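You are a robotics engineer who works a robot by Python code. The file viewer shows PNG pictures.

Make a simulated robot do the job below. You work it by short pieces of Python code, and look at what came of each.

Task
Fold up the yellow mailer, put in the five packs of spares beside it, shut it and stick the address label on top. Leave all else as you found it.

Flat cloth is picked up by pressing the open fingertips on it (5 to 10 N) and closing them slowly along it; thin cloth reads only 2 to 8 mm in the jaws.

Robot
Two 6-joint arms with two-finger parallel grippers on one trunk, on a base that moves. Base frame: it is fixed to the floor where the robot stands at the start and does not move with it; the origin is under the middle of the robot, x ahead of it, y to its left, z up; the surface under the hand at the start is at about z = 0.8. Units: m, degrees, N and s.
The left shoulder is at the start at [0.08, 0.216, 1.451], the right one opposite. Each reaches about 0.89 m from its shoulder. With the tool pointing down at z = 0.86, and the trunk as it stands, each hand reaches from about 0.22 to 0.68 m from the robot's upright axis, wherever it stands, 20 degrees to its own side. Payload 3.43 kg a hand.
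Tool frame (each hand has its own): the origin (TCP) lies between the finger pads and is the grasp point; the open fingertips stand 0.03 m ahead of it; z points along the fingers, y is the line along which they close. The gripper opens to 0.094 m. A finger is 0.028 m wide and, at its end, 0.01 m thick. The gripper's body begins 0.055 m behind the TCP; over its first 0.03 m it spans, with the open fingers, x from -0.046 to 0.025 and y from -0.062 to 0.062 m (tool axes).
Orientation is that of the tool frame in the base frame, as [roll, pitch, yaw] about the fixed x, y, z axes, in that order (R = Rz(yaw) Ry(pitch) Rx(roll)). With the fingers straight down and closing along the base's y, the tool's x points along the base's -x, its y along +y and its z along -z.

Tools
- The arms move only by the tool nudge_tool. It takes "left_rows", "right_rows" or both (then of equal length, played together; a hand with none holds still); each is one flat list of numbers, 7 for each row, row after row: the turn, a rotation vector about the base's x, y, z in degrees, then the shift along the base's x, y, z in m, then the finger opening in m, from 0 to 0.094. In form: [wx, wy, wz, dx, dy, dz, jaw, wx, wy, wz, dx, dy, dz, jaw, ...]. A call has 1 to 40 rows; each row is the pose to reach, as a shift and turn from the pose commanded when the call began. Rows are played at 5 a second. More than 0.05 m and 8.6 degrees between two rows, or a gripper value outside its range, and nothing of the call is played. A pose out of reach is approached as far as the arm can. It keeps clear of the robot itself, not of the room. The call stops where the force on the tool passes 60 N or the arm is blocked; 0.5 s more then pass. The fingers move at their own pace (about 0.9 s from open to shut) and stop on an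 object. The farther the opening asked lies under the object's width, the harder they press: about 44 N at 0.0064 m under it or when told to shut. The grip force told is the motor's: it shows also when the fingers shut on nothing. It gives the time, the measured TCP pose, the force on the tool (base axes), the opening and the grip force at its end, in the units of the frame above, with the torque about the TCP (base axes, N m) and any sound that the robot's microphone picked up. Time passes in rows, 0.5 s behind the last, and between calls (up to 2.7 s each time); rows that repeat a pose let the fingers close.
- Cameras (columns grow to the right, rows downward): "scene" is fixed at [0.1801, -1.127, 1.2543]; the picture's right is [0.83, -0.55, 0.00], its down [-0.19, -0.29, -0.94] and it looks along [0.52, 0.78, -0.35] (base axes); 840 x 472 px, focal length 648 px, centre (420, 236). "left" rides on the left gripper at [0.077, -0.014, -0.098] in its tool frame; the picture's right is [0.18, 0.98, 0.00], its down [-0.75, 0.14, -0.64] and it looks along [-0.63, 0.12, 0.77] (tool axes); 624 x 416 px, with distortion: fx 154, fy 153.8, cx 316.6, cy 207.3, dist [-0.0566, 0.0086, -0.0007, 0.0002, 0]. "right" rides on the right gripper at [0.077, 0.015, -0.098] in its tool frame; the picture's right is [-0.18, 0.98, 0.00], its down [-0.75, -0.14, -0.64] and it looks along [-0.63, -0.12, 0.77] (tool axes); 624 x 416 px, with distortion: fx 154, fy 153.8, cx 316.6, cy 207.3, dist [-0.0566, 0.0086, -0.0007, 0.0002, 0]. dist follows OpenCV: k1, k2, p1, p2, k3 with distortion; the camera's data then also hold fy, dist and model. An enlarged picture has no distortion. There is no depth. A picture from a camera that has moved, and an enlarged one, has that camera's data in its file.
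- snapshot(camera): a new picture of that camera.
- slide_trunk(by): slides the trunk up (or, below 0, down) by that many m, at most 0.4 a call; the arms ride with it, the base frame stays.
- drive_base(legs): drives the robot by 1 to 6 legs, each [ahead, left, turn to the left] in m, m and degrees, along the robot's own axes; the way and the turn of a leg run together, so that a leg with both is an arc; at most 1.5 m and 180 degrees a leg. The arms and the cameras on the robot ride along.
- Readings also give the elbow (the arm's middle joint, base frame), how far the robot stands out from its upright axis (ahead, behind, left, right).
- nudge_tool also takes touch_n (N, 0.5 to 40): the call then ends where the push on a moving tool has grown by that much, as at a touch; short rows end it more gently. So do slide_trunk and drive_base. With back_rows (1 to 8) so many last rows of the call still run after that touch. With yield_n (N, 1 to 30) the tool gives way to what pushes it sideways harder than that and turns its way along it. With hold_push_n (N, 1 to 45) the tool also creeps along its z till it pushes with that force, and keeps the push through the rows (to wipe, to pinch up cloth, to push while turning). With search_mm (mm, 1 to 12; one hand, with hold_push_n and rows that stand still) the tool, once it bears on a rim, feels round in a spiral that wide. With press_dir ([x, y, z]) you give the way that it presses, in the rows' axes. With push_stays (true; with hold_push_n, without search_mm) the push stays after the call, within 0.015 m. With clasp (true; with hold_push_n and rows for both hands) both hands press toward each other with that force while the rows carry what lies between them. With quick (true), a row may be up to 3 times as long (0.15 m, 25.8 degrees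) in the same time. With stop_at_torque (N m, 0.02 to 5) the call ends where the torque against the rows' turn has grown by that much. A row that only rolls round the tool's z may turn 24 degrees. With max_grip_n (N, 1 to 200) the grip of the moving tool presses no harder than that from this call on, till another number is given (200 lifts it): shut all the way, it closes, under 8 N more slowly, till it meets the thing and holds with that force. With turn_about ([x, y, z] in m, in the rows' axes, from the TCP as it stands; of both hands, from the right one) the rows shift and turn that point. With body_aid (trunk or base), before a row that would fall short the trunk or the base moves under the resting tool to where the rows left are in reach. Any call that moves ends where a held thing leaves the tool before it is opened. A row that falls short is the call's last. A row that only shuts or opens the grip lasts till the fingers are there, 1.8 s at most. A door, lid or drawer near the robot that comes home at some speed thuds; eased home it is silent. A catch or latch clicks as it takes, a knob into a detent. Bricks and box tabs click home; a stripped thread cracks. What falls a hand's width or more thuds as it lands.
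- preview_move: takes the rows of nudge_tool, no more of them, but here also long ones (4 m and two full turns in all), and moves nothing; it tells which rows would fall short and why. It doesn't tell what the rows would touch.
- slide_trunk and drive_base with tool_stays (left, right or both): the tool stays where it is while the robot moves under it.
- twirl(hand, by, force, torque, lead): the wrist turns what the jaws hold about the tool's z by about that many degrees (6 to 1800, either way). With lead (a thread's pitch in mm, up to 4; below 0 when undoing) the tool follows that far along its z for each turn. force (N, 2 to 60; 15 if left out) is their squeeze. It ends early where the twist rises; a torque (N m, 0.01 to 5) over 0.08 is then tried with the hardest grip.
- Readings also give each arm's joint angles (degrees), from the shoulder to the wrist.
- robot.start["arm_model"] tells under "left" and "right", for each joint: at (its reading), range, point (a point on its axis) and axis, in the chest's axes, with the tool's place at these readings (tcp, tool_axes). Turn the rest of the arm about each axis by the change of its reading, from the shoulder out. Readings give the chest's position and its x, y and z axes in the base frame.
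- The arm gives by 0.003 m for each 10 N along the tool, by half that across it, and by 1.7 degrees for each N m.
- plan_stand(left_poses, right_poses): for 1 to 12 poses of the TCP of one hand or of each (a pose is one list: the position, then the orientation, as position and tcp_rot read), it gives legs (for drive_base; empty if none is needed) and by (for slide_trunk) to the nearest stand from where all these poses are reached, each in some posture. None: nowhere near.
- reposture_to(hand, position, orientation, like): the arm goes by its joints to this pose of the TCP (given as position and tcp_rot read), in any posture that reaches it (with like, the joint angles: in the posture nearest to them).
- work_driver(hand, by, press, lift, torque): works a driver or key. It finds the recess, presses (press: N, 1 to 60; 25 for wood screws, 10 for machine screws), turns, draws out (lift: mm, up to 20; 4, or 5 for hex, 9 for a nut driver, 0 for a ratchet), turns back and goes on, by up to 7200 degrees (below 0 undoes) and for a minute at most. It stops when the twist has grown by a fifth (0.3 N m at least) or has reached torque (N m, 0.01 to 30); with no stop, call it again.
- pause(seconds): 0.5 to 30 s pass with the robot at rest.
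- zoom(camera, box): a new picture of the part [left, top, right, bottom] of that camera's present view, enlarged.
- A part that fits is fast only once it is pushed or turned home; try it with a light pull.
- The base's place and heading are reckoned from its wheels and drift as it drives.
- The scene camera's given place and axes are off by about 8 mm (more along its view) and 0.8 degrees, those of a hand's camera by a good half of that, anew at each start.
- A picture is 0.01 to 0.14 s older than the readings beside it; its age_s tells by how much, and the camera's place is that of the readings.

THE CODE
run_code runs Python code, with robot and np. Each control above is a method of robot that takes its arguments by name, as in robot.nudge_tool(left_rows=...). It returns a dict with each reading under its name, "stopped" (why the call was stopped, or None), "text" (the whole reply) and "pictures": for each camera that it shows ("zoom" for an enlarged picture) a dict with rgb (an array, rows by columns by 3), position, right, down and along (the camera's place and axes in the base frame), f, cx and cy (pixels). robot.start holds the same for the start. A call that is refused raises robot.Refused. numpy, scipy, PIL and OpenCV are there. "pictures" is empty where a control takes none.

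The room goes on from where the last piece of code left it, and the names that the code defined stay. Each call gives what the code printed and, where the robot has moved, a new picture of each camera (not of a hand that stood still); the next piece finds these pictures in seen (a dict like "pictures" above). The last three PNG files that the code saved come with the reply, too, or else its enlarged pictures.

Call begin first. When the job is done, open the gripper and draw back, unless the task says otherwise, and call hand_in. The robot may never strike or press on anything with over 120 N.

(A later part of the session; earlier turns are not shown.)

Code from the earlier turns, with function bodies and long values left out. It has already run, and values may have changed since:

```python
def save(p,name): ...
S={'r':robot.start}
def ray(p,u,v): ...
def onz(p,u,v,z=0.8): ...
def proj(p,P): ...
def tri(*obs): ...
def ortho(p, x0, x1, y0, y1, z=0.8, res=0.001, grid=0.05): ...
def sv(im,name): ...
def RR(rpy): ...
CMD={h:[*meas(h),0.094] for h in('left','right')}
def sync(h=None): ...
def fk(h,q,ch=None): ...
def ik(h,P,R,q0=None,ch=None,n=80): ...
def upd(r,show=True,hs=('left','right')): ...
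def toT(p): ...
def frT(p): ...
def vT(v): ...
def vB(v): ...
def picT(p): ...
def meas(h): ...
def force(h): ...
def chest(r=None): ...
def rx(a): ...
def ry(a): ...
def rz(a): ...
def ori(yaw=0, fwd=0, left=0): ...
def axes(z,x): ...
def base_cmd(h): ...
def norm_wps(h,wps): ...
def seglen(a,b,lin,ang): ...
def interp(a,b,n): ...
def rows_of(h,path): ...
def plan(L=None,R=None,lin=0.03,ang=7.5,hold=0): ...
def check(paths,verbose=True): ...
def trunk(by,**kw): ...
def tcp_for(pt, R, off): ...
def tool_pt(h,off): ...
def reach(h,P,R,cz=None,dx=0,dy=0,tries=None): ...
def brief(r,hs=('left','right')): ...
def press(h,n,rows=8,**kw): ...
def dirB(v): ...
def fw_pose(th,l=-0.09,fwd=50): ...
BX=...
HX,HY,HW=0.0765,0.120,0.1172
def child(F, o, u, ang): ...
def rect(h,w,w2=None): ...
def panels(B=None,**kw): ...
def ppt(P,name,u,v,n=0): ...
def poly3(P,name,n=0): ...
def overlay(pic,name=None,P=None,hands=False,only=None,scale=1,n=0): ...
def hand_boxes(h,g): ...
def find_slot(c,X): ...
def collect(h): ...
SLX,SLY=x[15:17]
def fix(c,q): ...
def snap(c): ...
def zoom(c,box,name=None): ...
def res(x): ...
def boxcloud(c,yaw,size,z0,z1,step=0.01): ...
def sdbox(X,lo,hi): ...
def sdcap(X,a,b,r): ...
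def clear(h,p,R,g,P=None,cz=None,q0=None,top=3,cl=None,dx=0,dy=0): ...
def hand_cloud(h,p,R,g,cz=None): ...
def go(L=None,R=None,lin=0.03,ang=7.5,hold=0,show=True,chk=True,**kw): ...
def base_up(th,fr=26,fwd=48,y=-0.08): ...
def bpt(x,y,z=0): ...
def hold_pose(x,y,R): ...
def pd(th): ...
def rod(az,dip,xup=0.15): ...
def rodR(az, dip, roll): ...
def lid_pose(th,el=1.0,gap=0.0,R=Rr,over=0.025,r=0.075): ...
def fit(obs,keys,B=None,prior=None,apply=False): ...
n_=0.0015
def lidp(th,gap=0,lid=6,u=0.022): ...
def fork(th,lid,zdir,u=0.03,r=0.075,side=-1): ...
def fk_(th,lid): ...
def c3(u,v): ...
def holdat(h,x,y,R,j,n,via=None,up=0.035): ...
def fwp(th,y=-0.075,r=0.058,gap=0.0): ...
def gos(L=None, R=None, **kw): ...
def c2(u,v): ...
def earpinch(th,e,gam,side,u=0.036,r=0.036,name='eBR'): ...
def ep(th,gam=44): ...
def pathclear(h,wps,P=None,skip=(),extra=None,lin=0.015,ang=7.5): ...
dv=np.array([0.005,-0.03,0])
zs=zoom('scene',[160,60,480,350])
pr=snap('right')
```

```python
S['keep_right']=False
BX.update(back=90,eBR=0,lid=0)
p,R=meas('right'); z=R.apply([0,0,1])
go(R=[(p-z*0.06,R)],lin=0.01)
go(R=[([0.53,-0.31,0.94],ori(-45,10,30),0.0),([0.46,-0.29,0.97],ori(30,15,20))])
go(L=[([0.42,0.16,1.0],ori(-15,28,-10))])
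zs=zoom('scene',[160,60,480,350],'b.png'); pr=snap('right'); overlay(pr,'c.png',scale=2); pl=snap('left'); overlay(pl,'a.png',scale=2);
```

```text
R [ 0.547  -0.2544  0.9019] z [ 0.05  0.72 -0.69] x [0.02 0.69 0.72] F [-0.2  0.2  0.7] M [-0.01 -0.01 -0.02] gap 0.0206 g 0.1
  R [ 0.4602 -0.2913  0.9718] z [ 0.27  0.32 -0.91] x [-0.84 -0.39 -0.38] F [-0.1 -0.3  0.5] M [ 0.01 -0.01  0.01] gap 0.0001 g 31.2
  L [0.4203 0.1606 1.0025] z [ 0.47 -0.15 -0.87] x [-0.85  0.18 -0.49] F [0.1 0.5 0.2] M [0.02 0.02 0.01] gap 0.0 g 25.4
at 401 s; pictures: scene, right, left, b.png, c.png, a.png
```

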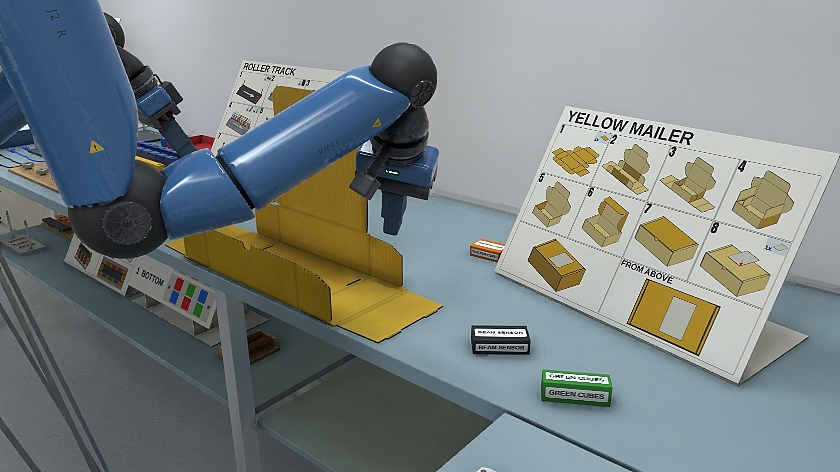

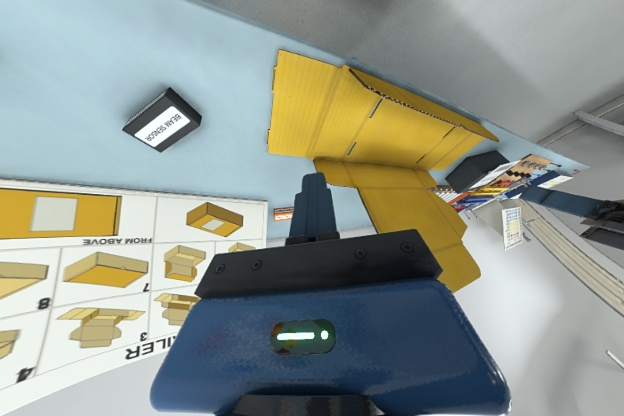

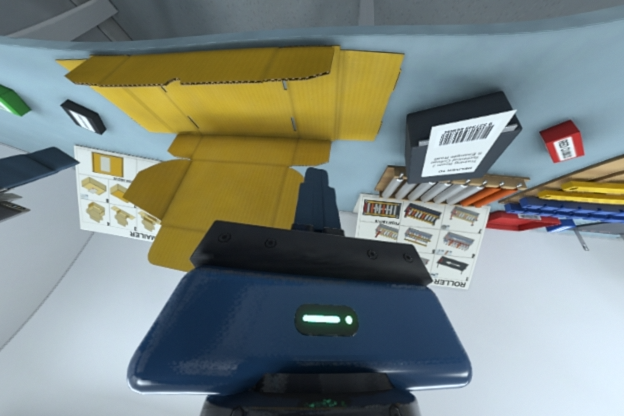

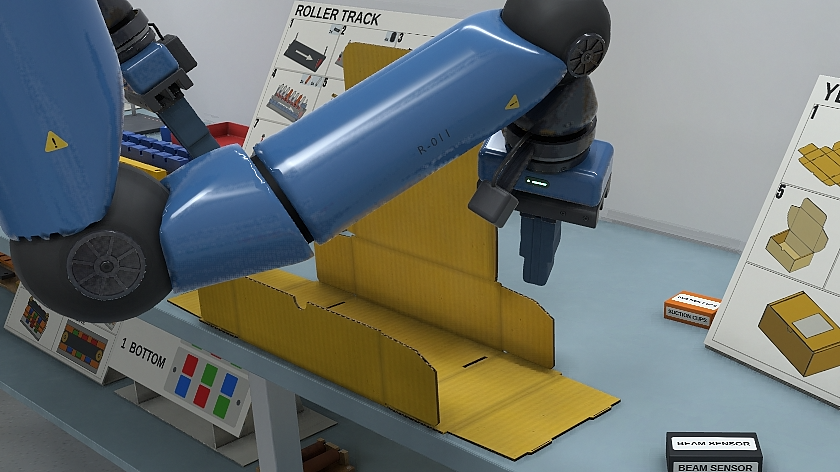

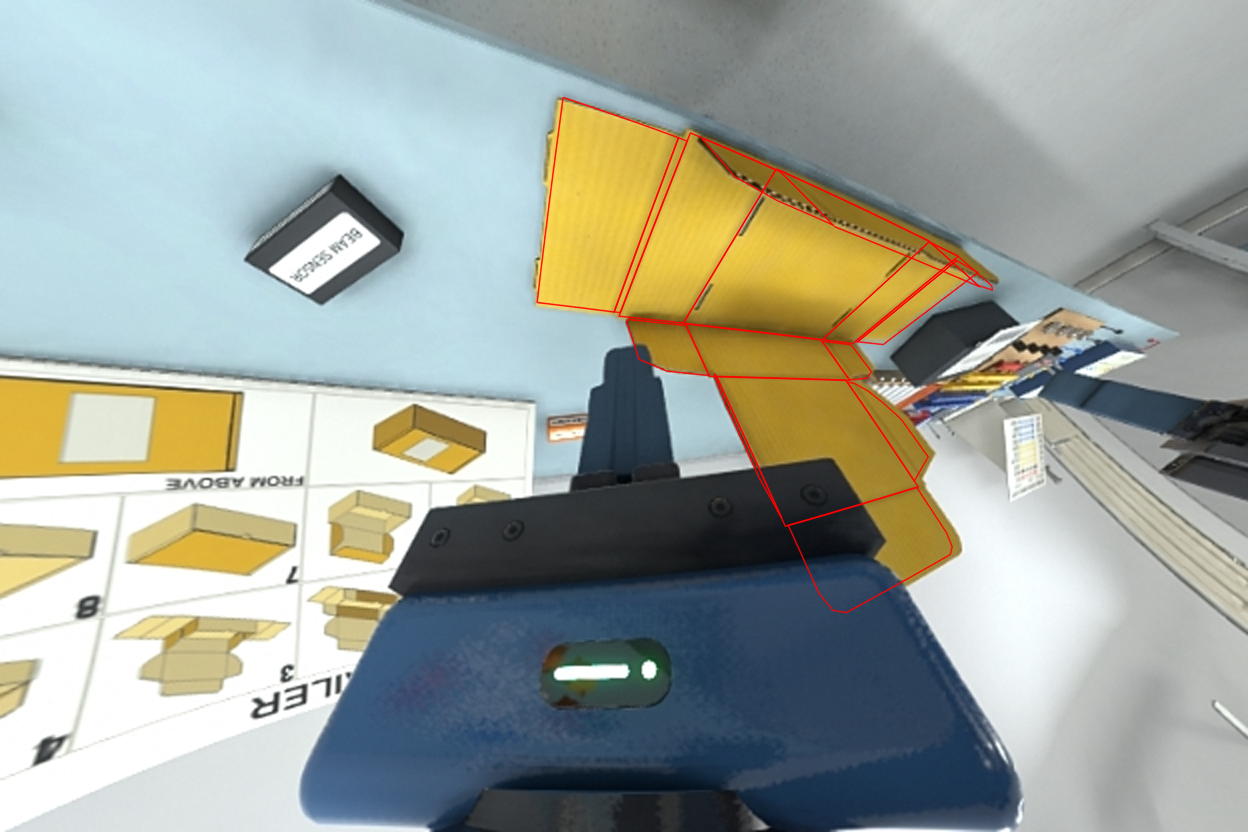

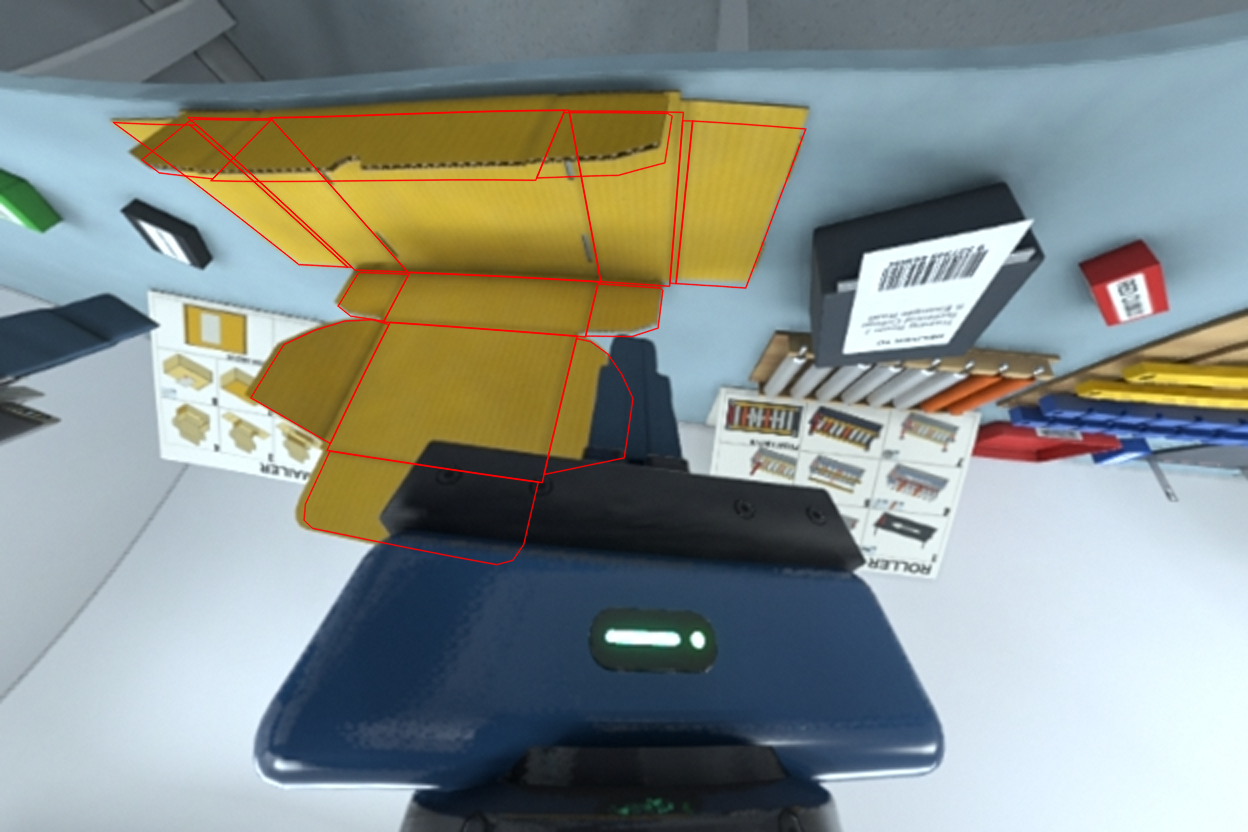

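```python
za=zoom('left',[230,30,420,180],'a.png'); zb=zoom('right',[255,35,465,205],'b.png')
```

```text
at 401 s; pictures: a.png, b.png
```

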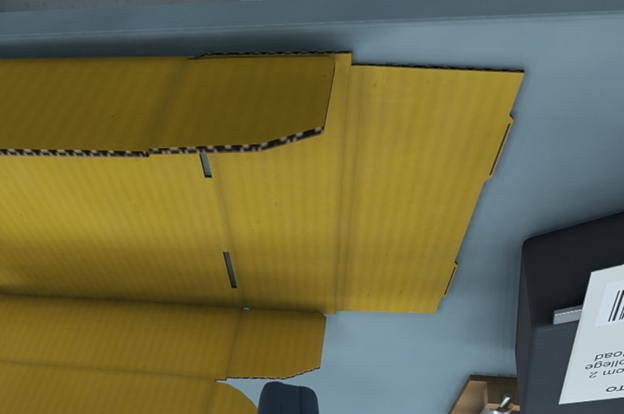

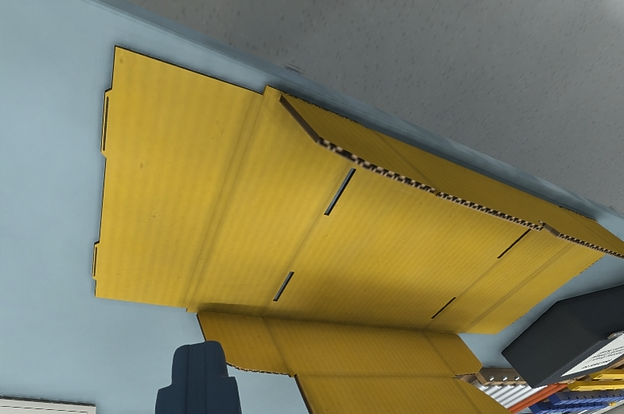

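```python
D=fit([(za,'base',(SLX,SLY,n_),(229,269)),(za,'iL',(0.073,0.0705,n_),(524,72)),(za,'iL',(0.073,-0.0705,n_),(437,312)),(za,'eFL',(0.072,0.056,0),(323,130)),(za,'front',(0.075,-HW,0),(148,154)),(za,'back',(0.074,HW,0),(226,379)),(za,'eBL',(0.072,-0.056,0),(320,368)),
(zb,'base',(SLX,-SLY,n_),(283,286)),(zb,'base',(-SLX,-SLY,n_),(339,191)),(zb,'base',(SLX,SLY,n_),(443,308)),(zb,'base',(-SLX,SLY,n_),(513,244)),(zb,'iR',(0.073,-0.0705,n_),(115,46)),(zb,'iR',(0.073,0.0705,n_),(96,297)),(zb,'eFR',(0.072,-0.056,0),(319,140)),(zb,'back',(0.074,-HW,0),(290,375)),
(pl,'dR',(0.066,0.119,0),c2(250,398)),(pl,'tuck',(0.063,-0.099,0),c2(298,522)),(pr,'tuck',(0.063,0.099,0),c2(961,549)),(pr,'dL',(0.066,-0.119,0),c2(935,454))],['back','front','lid','dR','dL','eFL','eFR','eBL','cx','cy','yaw'],apply=True)
overlay(za,'a.png',scale=1.6); overlay(zb,'b.png',scale=1.6);
```

```text
{'back': 89.9, 'front': 89.2, 'lid': 0.6, 'dR': 37.9, 'dL': 0.3, 'eFL': 0.5, 'eFR': 0.2, 'eBL': -1.6, 'cx': 0.4777, 'cy': -0.0327, 'yaw': 0.1} err mm [2.  1.3 2.1 0.3 0.5 0.2 0.6 0.9 1.2 1.8 2.6 0.8 0.9 1.2 0.7 0.5 2.4 4.2 0.9]
at 401 s; pictures: a.png, b.png
```

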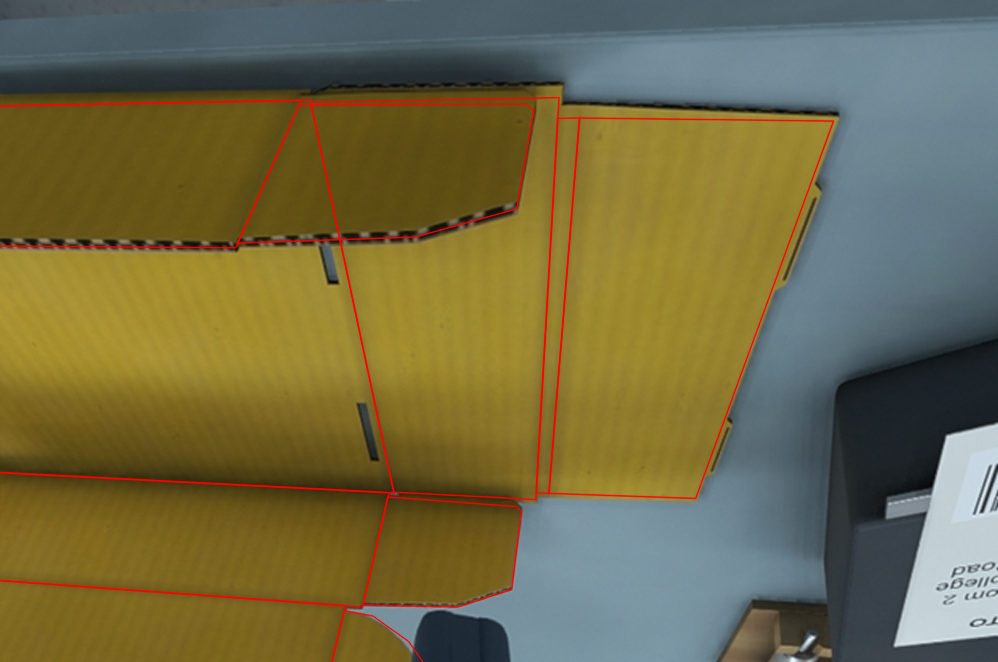

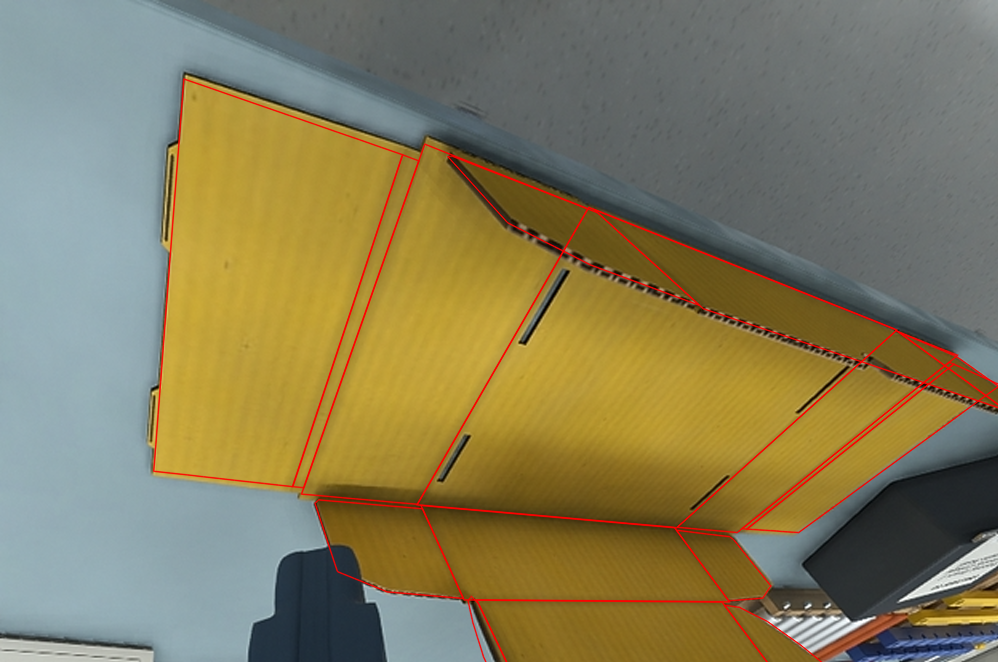

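```python
_pan=panels
def panels(B=None,**kw):
    P=_pan(B,**kw)
    for k in'LR':
        P['o'+k]=(P['o'+k][0],rect(0.076,0.0785)); P['s'+k]=(P['s'+k][0],rect(0.0065,0.0738)); P['i'+k]=(P['i'+k][0],rect(0.073,0.0738,0.0712))
    return P
def pinch(name,gam,side,u,r,**kw):
    P=panels(**kw); F=P[name][0]; U=F[:3,0]; sg=1 if P[name][1][:,1].max()>0.01 else -1; Rr_=F[:3,1]*sg
    z=-U*np.cos(np.radians(gam))-Rr_*np.sin(np.radians(gam)); x=side*(Rr_-z*(Rr_@z)); R=axes(z,x)
    return tcp_for(ppt(P,name,u,sg*r),R,[0,0,0.03]),R,P
hp,Rh=hold_pose(-0.015,0.03,ori(0))
print(clear('left',hp,Rh,0.094,top=5)); LC={'L':hand_cloud('left',hp,Rh,0.094)}
for gam in(20,30,40):
  for lid,dr in((0,38),(-37,38),(-14,38),(-14,-17)):
    p,R,P=pinch('dR',gam,-1,0.036,0.07,lid=lid,dR=dr); print(gam,lid,dr,clear('right',p,R,0.006,P,top=5,q0=[15,10,0,80,60,-80,-80]))
```

```text
(np.float64(0.0), [-29, 14, 0, 78, 0, -92, 30], {'f': (0, 'base'), 'bbox': (25, 'lid'), 'F': (25, 'base'), 'fore': (36, 'tuck'), 'body': (38, 'front')})
20 0 38 (np.float64(0.0), [22, -2, 0, 95, 68, -76, -81], {'f': (1, 'dR'), 'F': (1, 'dR'), 'body': (39, 'dR'), 'cam': (49, 'eFR'), 'bbox': (59, 'dR')})
20 -37 38 (np.float64(0.0001), [16, 17, 0, 83, 52, -94, -43], {'f': (1, 'dR'), 'F': (1, 'dR'), 'body': (39, 'dR'), 'bbox': (59, 'dR'), 'house': (69, 'dR')})
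20 -14 38 (np.float64(0.0), [19, 4, 0, 95, 60, -83, -64], {'f': (1, 'dR'), 'F': (1, 'dR'), 'body': (39, 'dR'), 'bbox': (59, 'dR'), 'house': (69, 'dR')})
20 -14 -17 (np.float64(0.0465), [16, 52, 0, 9, 54, -112, -118], {'F': (1, 'dR'), 'f': (1, 'dR'), 'body': (39, 'dR'), 'bbox': (59, 'dR'), 'house': (69, 'dR')})
30 0 38 (np.float64(0.0), [19, -1, 0, 101, 57, -79, -72], {'f': (1, 'dR'), 'F': (1, 'dR'), 'body': (33, 'dR'), 'bbox': (54, 'dR'), 'house': (63, 'dR')})
30 -37 38 (np.float64(0.0), [13, 21, 0, 80, 45, -101, -41], {'f': (1, 'dR'), 'F': (1, 'dR'), 'body': (33, 'dR'), 'bbox': (54, 'dR'), 'house': (63, 'dR')})
30 -14 38 (np.float64(0.0), [17, 7, 0, 97, 50, -88, -57], {'f': (1, 'dR'), 'F': (1, 'dR'), 'body': (33, 'dR'), 'bbox': (54, 'dR'), 'house': (63, 'dR')})
30 -14 -17 (np.float64(0.0272), [15, 54, 0, 11, 48, -108, -117], {'F': (1, 'dR'), 'f': (1, 'dR'), 'body': (33, 'dR'), 'bbox': (54, 'dR'), 'house': (63, 'dR')})
40 0 38 (np.float64(0.0002), [15, 1, 0, 105, 45, -84, -63], {'F': (1, 'dR'), 'f': (1, 'dR'), 'body': (29, 'dR'), 'bbox': (54, 'dR'), 'house': (59, 'dR')})
40 -37 38 (np.float64(0.0), [11, 26, 0, 76, 38, -107, -40], {'F': (1, 'dR'), 'f': (1, 'dR'), 'body': (29, 'dR'), 'bbox': (54, 'dR'), 'house': (59, 'dR')})
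40 -14 38 (np.float64(0.0), [13, 10, 0, 98, 41, -95, -52], {'f': (1, 'dR'), 'F': (1, 'dR'), 'body': (29, 'dR'), 'bbox': (54, 'dR'), 'house': (59, 'dR')})
40 -14 -17 (np.float64(0.0075), [12, 51, 0, 22, 42, -109, -112], {'F': (1, 'dR'), 'f': (1, 'dR'), 'body': (29, 'dR'), 'bbox': (54, 'dR'), 'house': (59, 'dR')})
at 401 s; pictures: none, as the robot has not moved
```

```python
def dp(lid,dr): return pinch('dR',35,-1,0.038,0.072,lid=lid,dR=dr)
for lid,dr in((0,38),(0,-18),(0,20),(-36,20),(-13,3)):
    p,R,P=dp(lid,dr); print(lid,dr,clear('right',p,R,0.006,P,top=4,q0=[15,10,0,80,60,-80,-80]))
p,R,P=dp(BX['lid'],BX['dR']); z=R.apply([0,0,1])
W=[([0.44,-0.27,1.02],None,0.024),(p-z*0.07,R),(p,R)]
hp,Rh=hold_pose(-0.012,0.03,ori(0))
WL=[(hp+[-0.01,0.02,0.11],ori(0,8),0.094),(hp+[0,0,0.07],Rh),(hp,Rh)]
a_=pathclear('left',WL,skip=('base',)); b_=pathclear('right',W)
if a_>2 and b_>2:
    holdat('left',-0.012,0.03,ori(0),0.094,25,via=WL[:2])
    go(R=W[:2]); go(R=W[2:],lin=0.008,hold=1)
    overlay(snap('right'),'a.png',scale=1.5)
```

```text
0 38 (np.float64(0.0), [18, 0, 0, 104, 51, -82, -67], {'F': (1, 'dR'), 'f': (1, 'dR'), 'body': (34, 'dR'), 'bbox': (56, 'dR')})
0 -18 (np.float64(0.0), [15, 38, 0, 47, 48, -113, -114], {'f': (1, 'dR'), 'F': (1, 'dR'), 'body': (34, 'dR'), 'bbox': (56, 'dR')})
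0 20 (np.float64(0.0), [19, 11, 0, 90, 55, -96, -81], {'F': (1, 'dR'), 'f': (1, 'dR'), 'body': (34, 'dR'), 'bbox': (56, 'dR')})
-36 20 (np.float64(0.0001), [15, 35, 0, 55, 48, -107, -60], {'F': (1, 'dR'), 'f': (1, 'dR'), 'body': (34, 'dR'), 'bbox': (56, 'dR')})
-13 3 (np.float64(0.0001), [17, 31, 0, 59, 53, -109, -88], {'f': (1, 'dR'), 'F': (1, 'dR'), 'body': (34, 'dR'), 'bbox': (56, 'dR')})
  path 20 ikerr 0.0002 {'f': (3, 'table', 19), 'bbox': (21, 'lid', 14), 'F': (28, 'table', 19), 'fore': (32, 'tuck', 15), 'body': (40, 'lid', 14)}
  path 15 ikerr 0.0064 {'f': (10, 'dR', 12), 'F': (10, 'dR', 13), 'body': (34, 'dR', 14), 'bbox': (56, 'dR', 14)}
  L [ 0.4652 -0.0042  0.8339] z [ 0. -0. -1.] x [-1.  0. -0.] F [-3.5  4.3 24.8] M [ 0.13  0.24 -0.02] gap 0.0938 g 0.2
  IK right worst 0.0037 row 1 / 8 [  21.    3.    0.  123.   26. -115.  -35.] maxstep 6
Traceback (most recent call last):
  File "code81", line 12, in <module>
    go(R=W[:2]); go(R=W[2:],lin=0.008,hold=1)
    ~~^^^^^^^^^
  File "code33", line 5, in go
    if chk and not check(paths,False): raise RuntimeError('ik check failed')
                                       ^^^^^^^^^^^^^^^^^^^^^^^^^^^^^^^^^^^^^
RuntimeError: ik check failed
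at 407 s; pictures: scene, left
```

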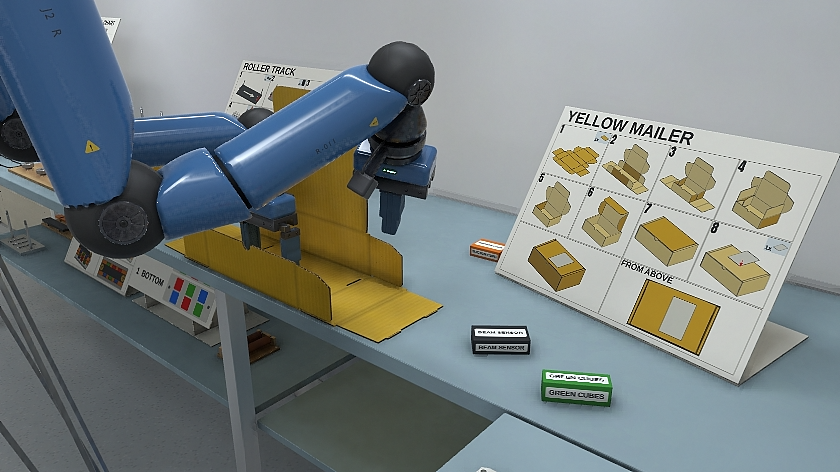

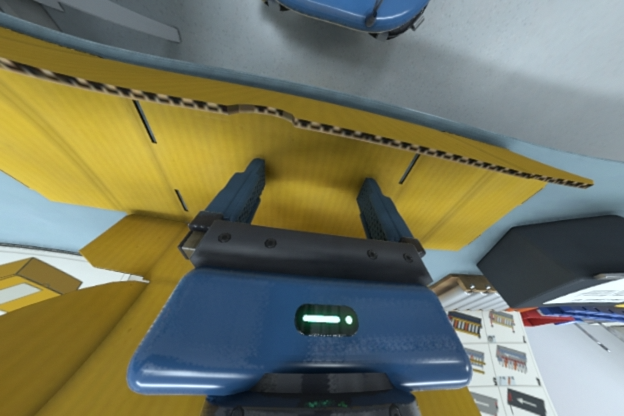

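```python
W=[(p-z*0.07,R,0.024),(p,R)]
if pathclear('right',W)>2:
    go(R=W[:1]); go(R=W[1:],lin=0.008,hold=1)
    overlay(snap('right'),'a.png',scale=1.5)
    go(R=[(None,None,0.011)],hold=3)
    S['keep_right']=True
    gos(R=[dp(0,d)[:2] for d in(30,20,10,0,-10,-19)],lin=0.006,ang=3,hold=4)
    overlay(snap('right'),'b.png',dp(0,-19)[2],scale=1.5)
    gos(R=[dp(0,d)[:2] for d in(-10,0,8)],lin=0.006,ang=3,hold=2)
    overlay(snap('right'),'c.png',dp(0,5)[2],scale=1.5)
```

```text
path 11 ikerr 0 {'f': (10, 'dR', 8), 'F': (10, 'dR', 9), 'body': (34, 'dR', 10), 'bbox': (56, 'dR', 10)}
  R [ 0.4829 -0.2357  1.0014] z [ 0.51  0.65 -0.57] x [-0.35 -0.45 -0.82] F [-0.7 -0.1  0.9] M [-0.02  0.04 -0.05] gap 0.0241 g 0.1
  R [ 0.5134 -0.1909  0.9654] z [ 0.51  0.65 -0.57] x [-0.34 -0.46 -0.82] F [0.6 0.  0.6] M [ 0.02  0.02 -0.04] gap 0.0241 g 0.0
  R [ 0.5135 -0.1909  0.9658] z [ 0.51  0.65 -0.57] x [-0.34 -0.46 -0.82] F [-0.1 -0.6 -0.5] M [0.   0.01 0.03] gap 0.011 g 0.2
  R [ 0.5769 -0.203   0.9632] z [-0.27  0.77 -0.58] x [ 0.19 -0.54 -0.82] F [ 1.3 -6.8  0.3] M [-0.01 -0.07 -0.03] gap 0.0113 g 1.5
  R [ 0.5482 -0.203   0.965 ] z [ 0.11  0.81 -0.57] x [-0.08 -0.57 -0.82] F [ 0.4 -0.  -0.4] M [-0.03  0.02  0.01] gap 0.0108 g 0.0
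at 421 s; pictures: scene, right, a.png, b.png, c.png
```

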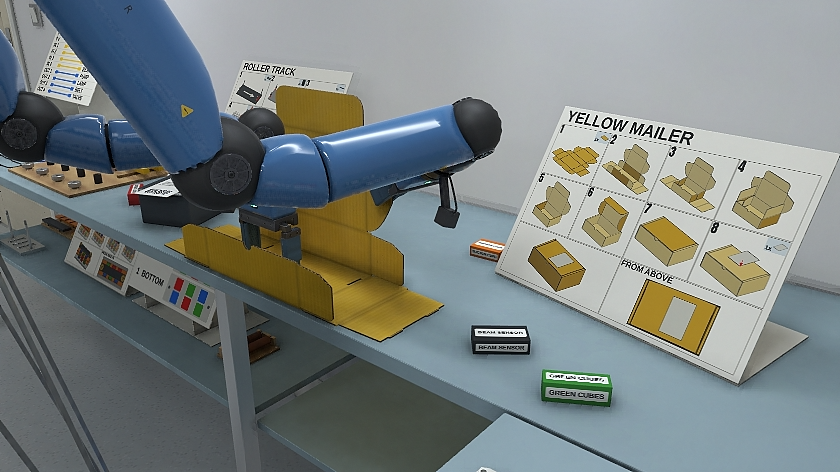

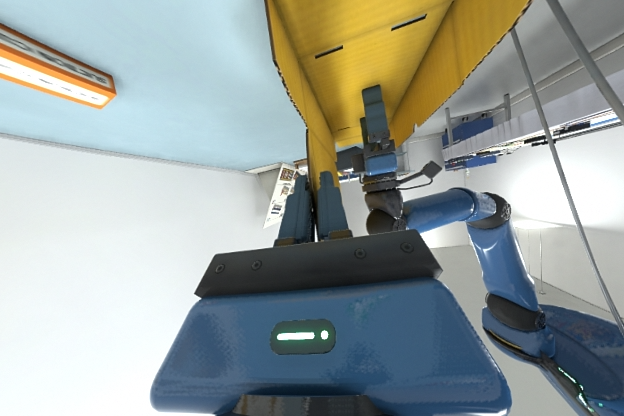

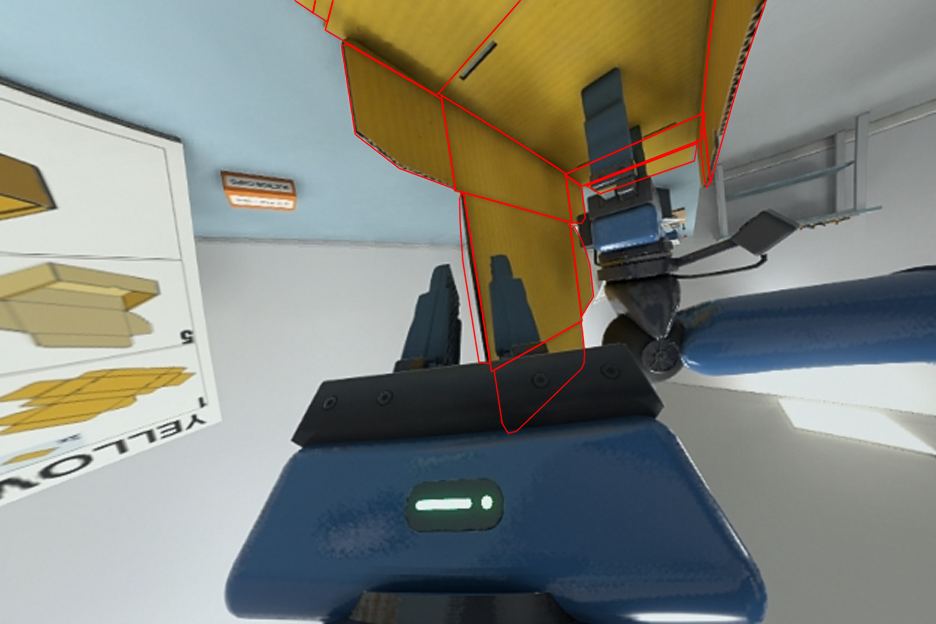

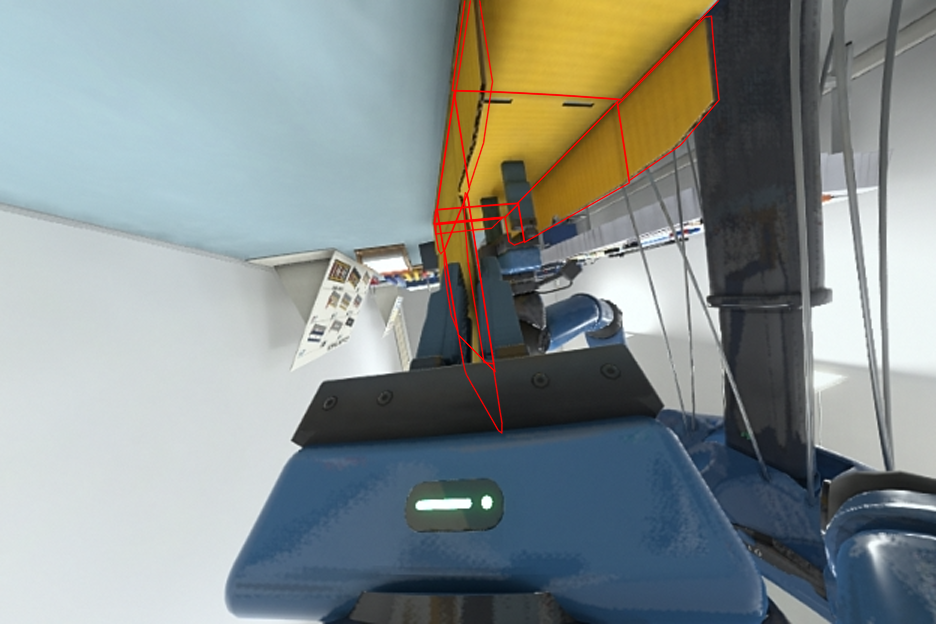

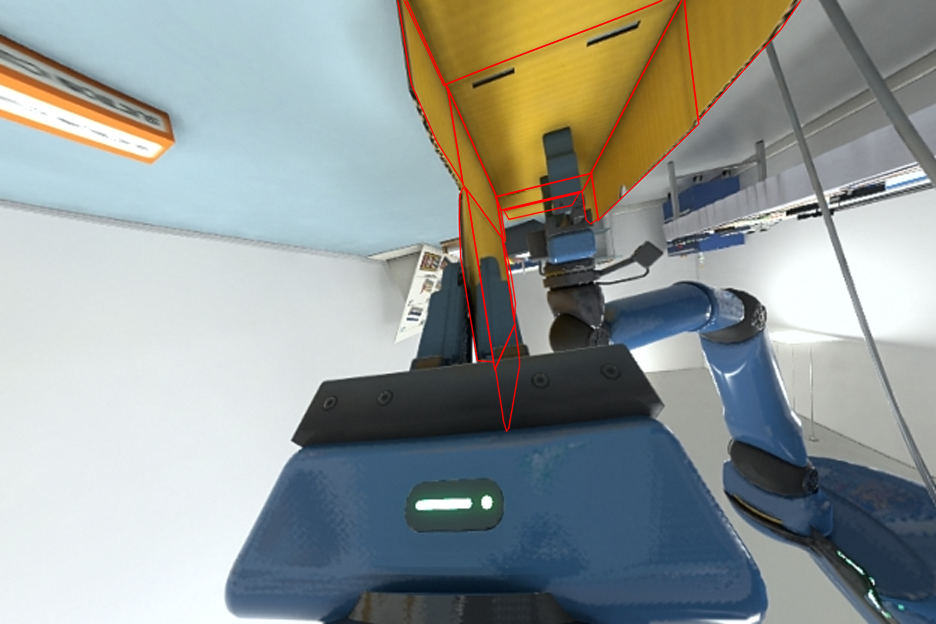

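```python
go(R=[dp(0,15)[:2]],lin=0.006,ang=3,show=False)
go(R=[(None,None,0.0)],hold=4,max_grip_n=30)
for ls in((-5,-10,-15),(-22,-29),(-36,)):
    go(R=[dp(l,17)[:2] for l in ls],lin=0.005,ang=2.5,hold=3); print(force('left'))
overlay(snap('right'),'a.png',dp(-36,17)[2],scale=1.5); zs=zoom('scene',[160,60,480,350]); overlay(zs,'b.png',dp(-36,17)[2],scale=1.3)
go(R=[dp(l,d)[:2] for l,d in((-28,15),(-20,12),(-13,8))],lin=0.005,ang=2.5,hold=3)
go(R=[(None,None,0.026)],hold=4,max_grip_n=200)
overlay(snap('right'),'c.png',dp(-13,8)[2],scale=1.5);
```

```text
R [ 0.5402 -0.2001  0.9649] z [ 0.21  0.79 -0.57] x [-0.15 -0.55 -0.82] F [ 0.7  1.9 -0.5] M [ 0.14 -0.04  0.05] gap 0.0063 g 31.6
  R [ 0.5625 -0.2001  0.967 ] z [ 0.09  0.78 -0.62] x [-0.37 -0.55 -0.75] F [2.  2.3 2.2] M [ 0.02 -0.41 -0.07] gap 0.0065 g 31.4
[-1.8787  3.2435 25.6   ]
  R [ 0.5849 -0.1999  0.964 ] z [-0.06  0.78 -0.62] x [-0.53 -0.55 -0.64] F [4.4 2.  2.7] M [-0.15 -0.52  0.03] gap 0.0066 g 31.8
[-1.0553  2.4872 24.5   ]
  R [ 0.5953 -0.2001  0.9618] z [-0.14  0.78 -0.61] x [-0.61 -0.55 -0.57] F [4.  2.2 4.9] M [-0.2  -0.55  0.12] gap 0.0065 g 31.8
[-1.2469  3.2704 25.    ]
  R [ 0.5673 -0.203   0.9652] z [-0.02  0.81 -0.59] x [-0.26 -0.58 -0.77] F [0.8 1.1 3.9] M [-0.28 -0.06  0.08] gap 0.0063 g 31.2
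  R [ 0.5673 -0.203   0.9652] z [-0.03  0.81 -0.59] x [-0.26 -0.57 -0.78] F [ 0.4  0.1 -0.5] M [ 0.03  0.   -0.02] gap 0.0262 g 0.1
at 433 s; pictures: scene, right, a.png, b.png, c.png
```

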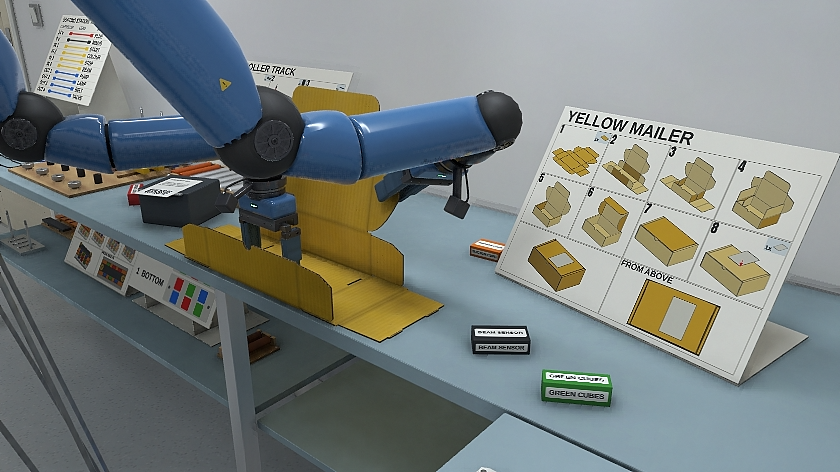

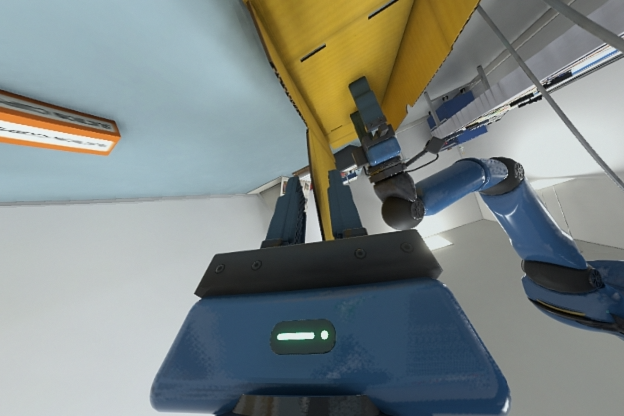

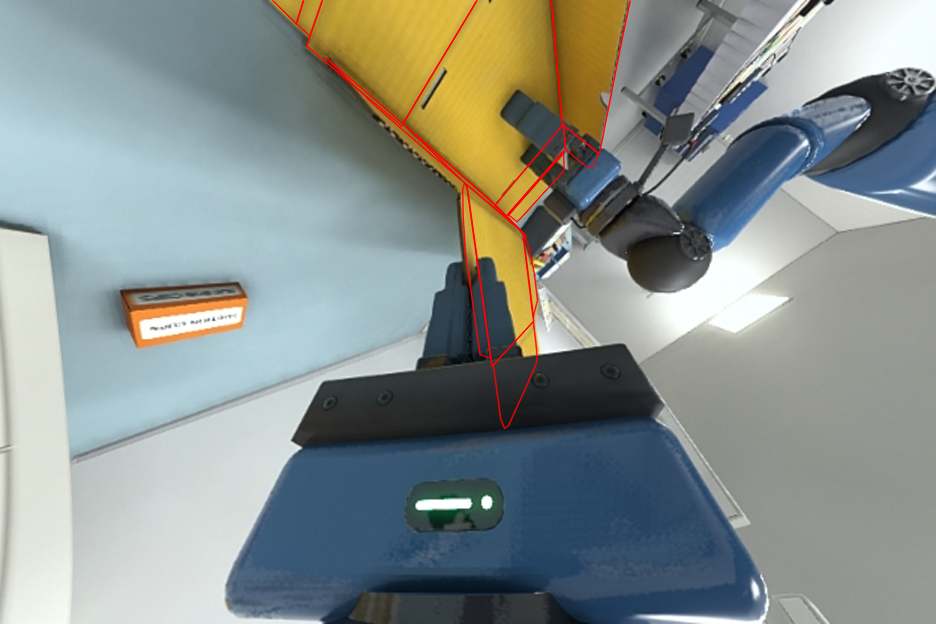

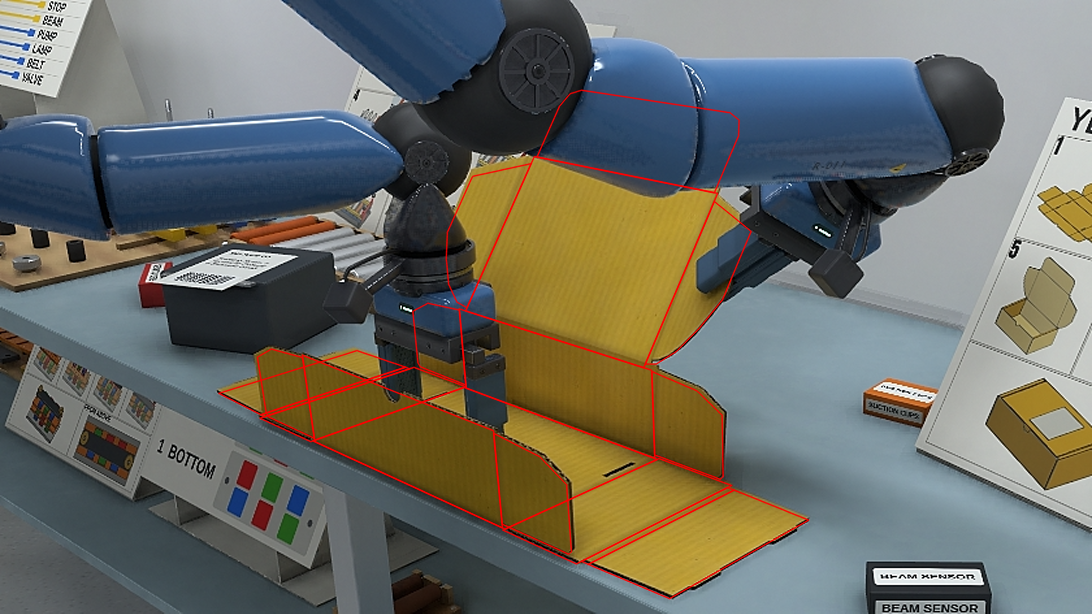

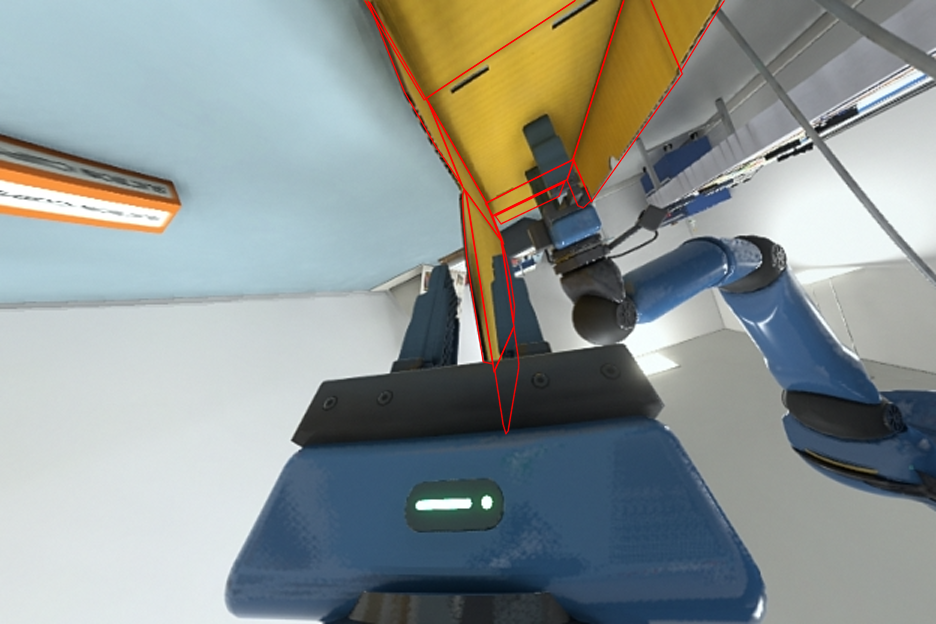

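```python
S['keep_right']=False
BX.update(lid=-12,dR=7)
p,R=meas('right'); z=R.apply([0,0,1])
go(R=[(p-z*0.065,R)],lin=0.01)
def support(R,n,jaw=0.0,soft=0.001):
    C=np.array([[sx*0.014,sy*(jaw/2+0.01),0.03] for sx in(-1,1) for sy in(-1,1)]); d=R.apply(C)@n; w=np.exp((d-d.max())/soft); return (C*w[:,None]).sum(0)/w.sum()
def earp(name,e,u=0.05,r=0.028,gap=0.0):
    s=1 if name[2]=='L' else -1; back=name[1]=='B'
    if back: R=ori(0,np.interp(e,[0,60,130],[0,8,16]),-s*np.interp(e,[0,60,130],[42,38,30]))
    else: R=ori(0,np.interp(e,[0,60,130],[14,10,0]),-s*np.interp(e,[0,60,130],[5,15,22]))
    R=rz(BX['yaw'])*R; P=panels(**{name:e}); n=P[name][0][:3,2]; sg=1 if P[name][1][:,1].max()>0.01 else -1
    return tcp_for(ppt(P,name,u,sg*r,-0.0015-gap),R,support(R,n)),R,P
LC={'L':hand_cloud('left',*meas('left'),0.094)}
for nm in('eBR','eFR'):
    for e in(-10,0,30,60,90,128):
        p,R,P=earp(nm,e); print(nm,e,clear('right',p,R,0,P,top=5),clear('right',p,R,0,cl=LC,top=2)[2])
```

```text
R [ 0.571  -0.2563  1.0023] z [-0.02  0.81 -0.58] x [-0.26 -0.57 -0.78] F [-0.2  0.1  0.9] M [0.02 0.01 0.04] gap 0.0262 g 0.0
eBR -10 (np.float64(0.0), [15, 32, 0, 45, 40, -90, -20], {'F': (-5, 'eBR'), 'f': (-2, 'eBR'), 'body': (7, 'dR'), 'house': (23, 'dR'), 'cam': (55, 'dR')}) {'f': (29, 'table'), 'F': (44, 'table')}
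eBR 0 (np.float64(0.0), [16, 30, 0, 45, 40, -90, -21], {'F': (-1, 'eBR'), 'f': (0, 'eBR'), 'body': (16, 'dR'), 'house': (30, 'dR'), 'wr': (64, 'dR')}) {'f': (23, 'table'), 'F': (38, 'table')}
eBR 30 (np.float64(0.0), [17, 21, 0, 61, 39, -91, -18], {'f': (2, 'eBR'), 'F': (5, 'eBR'), 'body': (18, 'dR'), 'house': (29, 'dR'), 'bbox': (54, 'dR')}) {'f': (17, 'table'), 'F': (33, 'table')}
eBR 60 (np.float64(0.0), [15, 13, 0, 73, 39, -89, -14], {'body': (0, 'dR'), 'f': (3, 'eBR'), 'F': (8, 'eBR'), 'house': (16, 'dR'), 'bbox': (33, 'dR')}) {'f': (17, 'table'), 'F': (34, 'table')}
eBR 90 (np.float64(0.0), [11, 8, 0, 82, 36, -85, -9], {'f': (3, 'eBR'), 'bbox': (5, 'dR'), 'body': (10, 'dR'), 'F': (10, 'eBR'), 'house': (25, 'dR')}) {'f': (18, 'table'), 'F': (35, 'table')}
eBR 128 (np.float64(0.0), [4, 1, 0, 90, 31, -77, -3], {'f': (3, 'eBR'), 'F': (10, 'eBR'), 'bbox': (21, 'dR'), 'cam': (22, 'eFR'), 'body': (31, 'dR')}) {'f': (13, 'table'), 'F': (31, 'table')}
eFR -10 (np.float64(0.0), [-1, -18, 0, 114, 5, -83, 2], {'f': (1, 'eFR'), 'F': (4, 'eFR'), 'body': (44, 'front'), 'bbox': (66, 'eFR'), 'house': (74, 'front')}) {'f': (29, 'table'), 'F': (54, 'table')}
eFR 0 (np.float64(0.0), [1, -16, 0, 113, 5, -83, -1], {'f': (1, 'eFR'), 'F': (5, 'eFR'), 'body': (43, 'front'), 'bbox': (66, 'eFR'), 'house': (73, 'front')}) {'f': (26, 'table'), 'F': (50, 'table')}
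eFR 30 (np.float64(0.0), [6, -11, 0, 108, 11, -86, -4], {'f': (1, 'eFR'), 'F': (4, 'eFR'), 'body': (42, 'front'), 'bbox': (67, 'eFR'), 'house': (72, 'front')}) {'f': (21, 'table'), 'F': (44, 'table')}
eFR 60 (np.float64(0.0), [5, -7, 0, 104, 16, -88, -3], {'f': (1, 'eFR'), 'F': (3, 'eFR'), 'body': (39, 'front'), 'bbox': (68, 'eFR'), 'house': (69, 'front')}) {'f': (20, 'table'), 'F': (43, 'table')}
eFR 90 (np.float64(0.0), [3, 0, 0, 97, 18, -92, -1], {'f': (1, 'eFR'), 'F': (3, 'eFR'), 'body': (41, 'eFR'), 'bbox': (46, 'dR'), 'cam': (66, 'front')}) {'f': (23, 'table'), 'F': (45, 'table')}
eFR 128 (np.float64(0.0), [0, 4, 0, 92, 22, -95, 2], {'f': (2, 'eFR'), 'F': (4, 'eFR'), 'bbox': (35, 'dR'), 'body': (39, 'eFR'), 'cam': (60, 'front')}) {'f': (23, 'table'), 'F': (44, 'table')}
at 435 s; pictures: scene, right
```

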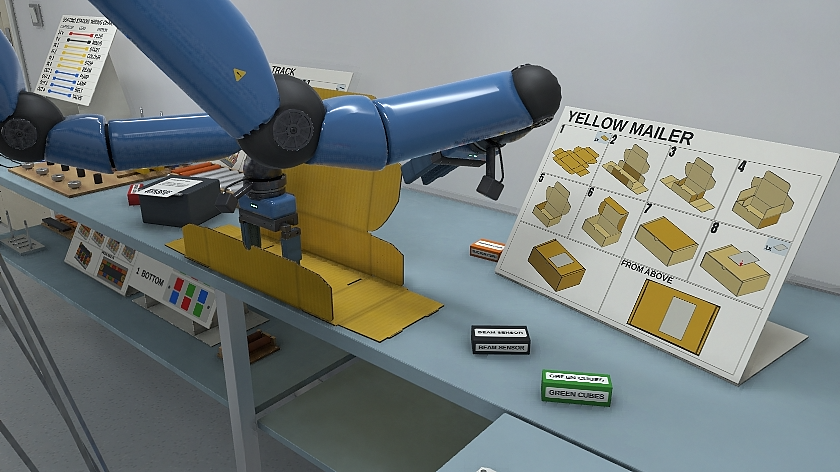

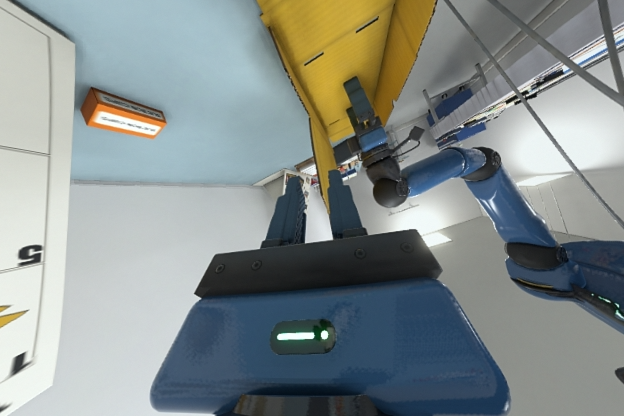

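```python
def earp(name,e,u=0.054,r=0.027,gap=0.0):
    s=1 if name[2]=='L' else -1; back=name[1]=='B'
    if back: R=ori(0,np.interp(e,[0,60,90,130],[0,14,18,16]),-s*np.interp(e,[0,60,90,130],[48,50,46,40]))
    else: R=ori(0,np.interp(e,[0,60,130],[14,10,0]),-s*np.interp(e,[0,60,130],[5,15,22]))
    R=rz(BX['yaw'])*R; P=panels(**{name:e}); n=P[name][0][:3,2]; sg=1 if P[name][1][:,1].max()>0.01 else -1
    return tcp_for(ppt(P,name,u,sg*r,-0.0015-gap),R,support(R,n)),R,P
for e in(0,30,60,75,90,110,128):
    p,R,P=earp('eBR',e); print(e,clear('right',p,R,0,P,top=6))
p,R,P=earp('eBR',0,gap=0.009); z=R.apply([0,0,1])
W=[([0.57,-0.30,0.93],R,0.0),(p-z*0.05,R),(p,R)]
pathclear('right',W)
```

```text
0 (np.float64(0.0), [18, 35, 0, 34, 45, -89, -28], {'F': (-1, 'eBR'), 'f': (0, 'eBR'), 'body': (30, 'dR'), 'house': (46, 'dR'), 'cam': (77, 'dR'), 'bbox': (82, 'dR')})
30 (np.float64(0.0), [21, 22, 0, 54, 48, -89, -24], {'f': (2, 'eBR'), 'F': (5, 'eBR'), 'body': (35, 'iR'), 'house': (52, 'dR'), 'cam': (68, 'eFR'), 'bbox': (73, 'dR')})
60 (np.float64(0.0), [21, 12, 0, 68, 52, -86, -21], {'f': (4, 'eBR'), 'F': (10, 'eBR'), 'body': (28, 'dR'), 'cam': (37, 'eFR'), 'house': (47, 'dR'), 'bbox': (61, 'dR')})
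75 (np.float64(0.0), [19, 8, 0, 74, 50, -83, -19], {'f': (4, 'eBR'), 'F': (13, 'eBR'), 'body': (23, 'dR'), 'cam': (26, 'eFR'), 'house': (43, 'dR'), 'bbox': (47, 'dR')})
90 (np.float64(0.0), [16, 5, 0, 78, 49, -80, -16], {'f': (3, 'eBR'), 'F': (14, 'eBR'), 'cam': (18, 'eFR'), 'body': (25, 'dR'), 'bbox': (34, 'dR'), 'house': (43, 'dR')})
110 (np.float64(0.0), [12, 1, 0, 84, 46, -78, -13], {'f': (2, 'eBR'), 'cam': (12, 'eFR'), 'F': (15, 'eBR'), 'house': (30, 'eFR'), 'body': (34, 'eFR'), 'bbox': (35, 'dR')})
128 (np.float64(0.0), [8, 2, 0, 85, 42, -77, -9], {'f': (3, 'eBR'), 'cam': (11, 'eFR'), 'F': (14, 'eBR'), 'bbox': (24, 'dR'), 'body': (35, 'dR'), 'house': (35, 'eFR')})
  path 19 ikerr 0.0002 {'F': (8, 'eBR', 18), 'f': (9, 'eBR', 16), 'body': (30, 'dR', 18), 'house': (46, 'dR', 18), 'bbox': (116, 'dR', 2)}
at 435 s; pictures: none, as the robot has not moved
```

```python
go(R=W[:2],max_grip_n=10); go(R=W[2:],lin=0.008,show=False)
S['keep_right']=True
go(R=[earp('eBR',e)[:2] for e in(0,15,30,45,60,75,90,105,118,128)],lin=0.006,ang=3,hold=4)
zs=zoom('scene',[240,170,480,350]); overlay(zs,'a.png',earp('eBR',128)[2],scale=1.2); overlay(snap('left'),'c.png',earp('eBR',128)[2],scale=1.5)
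go(R=[earp('eBR',e)[:2] for e in(115,100,85,70,58)],lin=0.006,ang=3,hold=1)
zs=zoom('scene',[240,170,480,350]); overlay(zs,'b.png',earp('eBR',88)[2],scale=1.2); pr=snap('right'); overlay(pr,'c.png',earp('eBR',88)[2],scale=2);
```

```text
R [ 0.5782 -0.2623  0.8815] z [ 0.    0.75 -0.67] x [-1.   -0.   -0.01] F [0.1 1.  0. ] M [-0.01 -0.02 -0.02] gap 0.0 g 2.1
  R [ 0.4887 -0.1425  0.843 ] z [ 0.28  0.62 -0.73] x [-0.96  0.18 -0.21] F [ 0.6 -0.8  0.2] M [-0.   -0.01 -0.01] gap 0.0 g 1.8
  R [ 0.5171 -0.211   0.8409] z [ 0.24  0.75 -0.62] x [-0.97  0.18 -0.15] F [ 0.5  0.5 -0.5] M [ 0.03  0.01 -0.03] gap 0.0 g 2.2
at 452 s; pictures: scene, right, a.png, b.png, c.png
```

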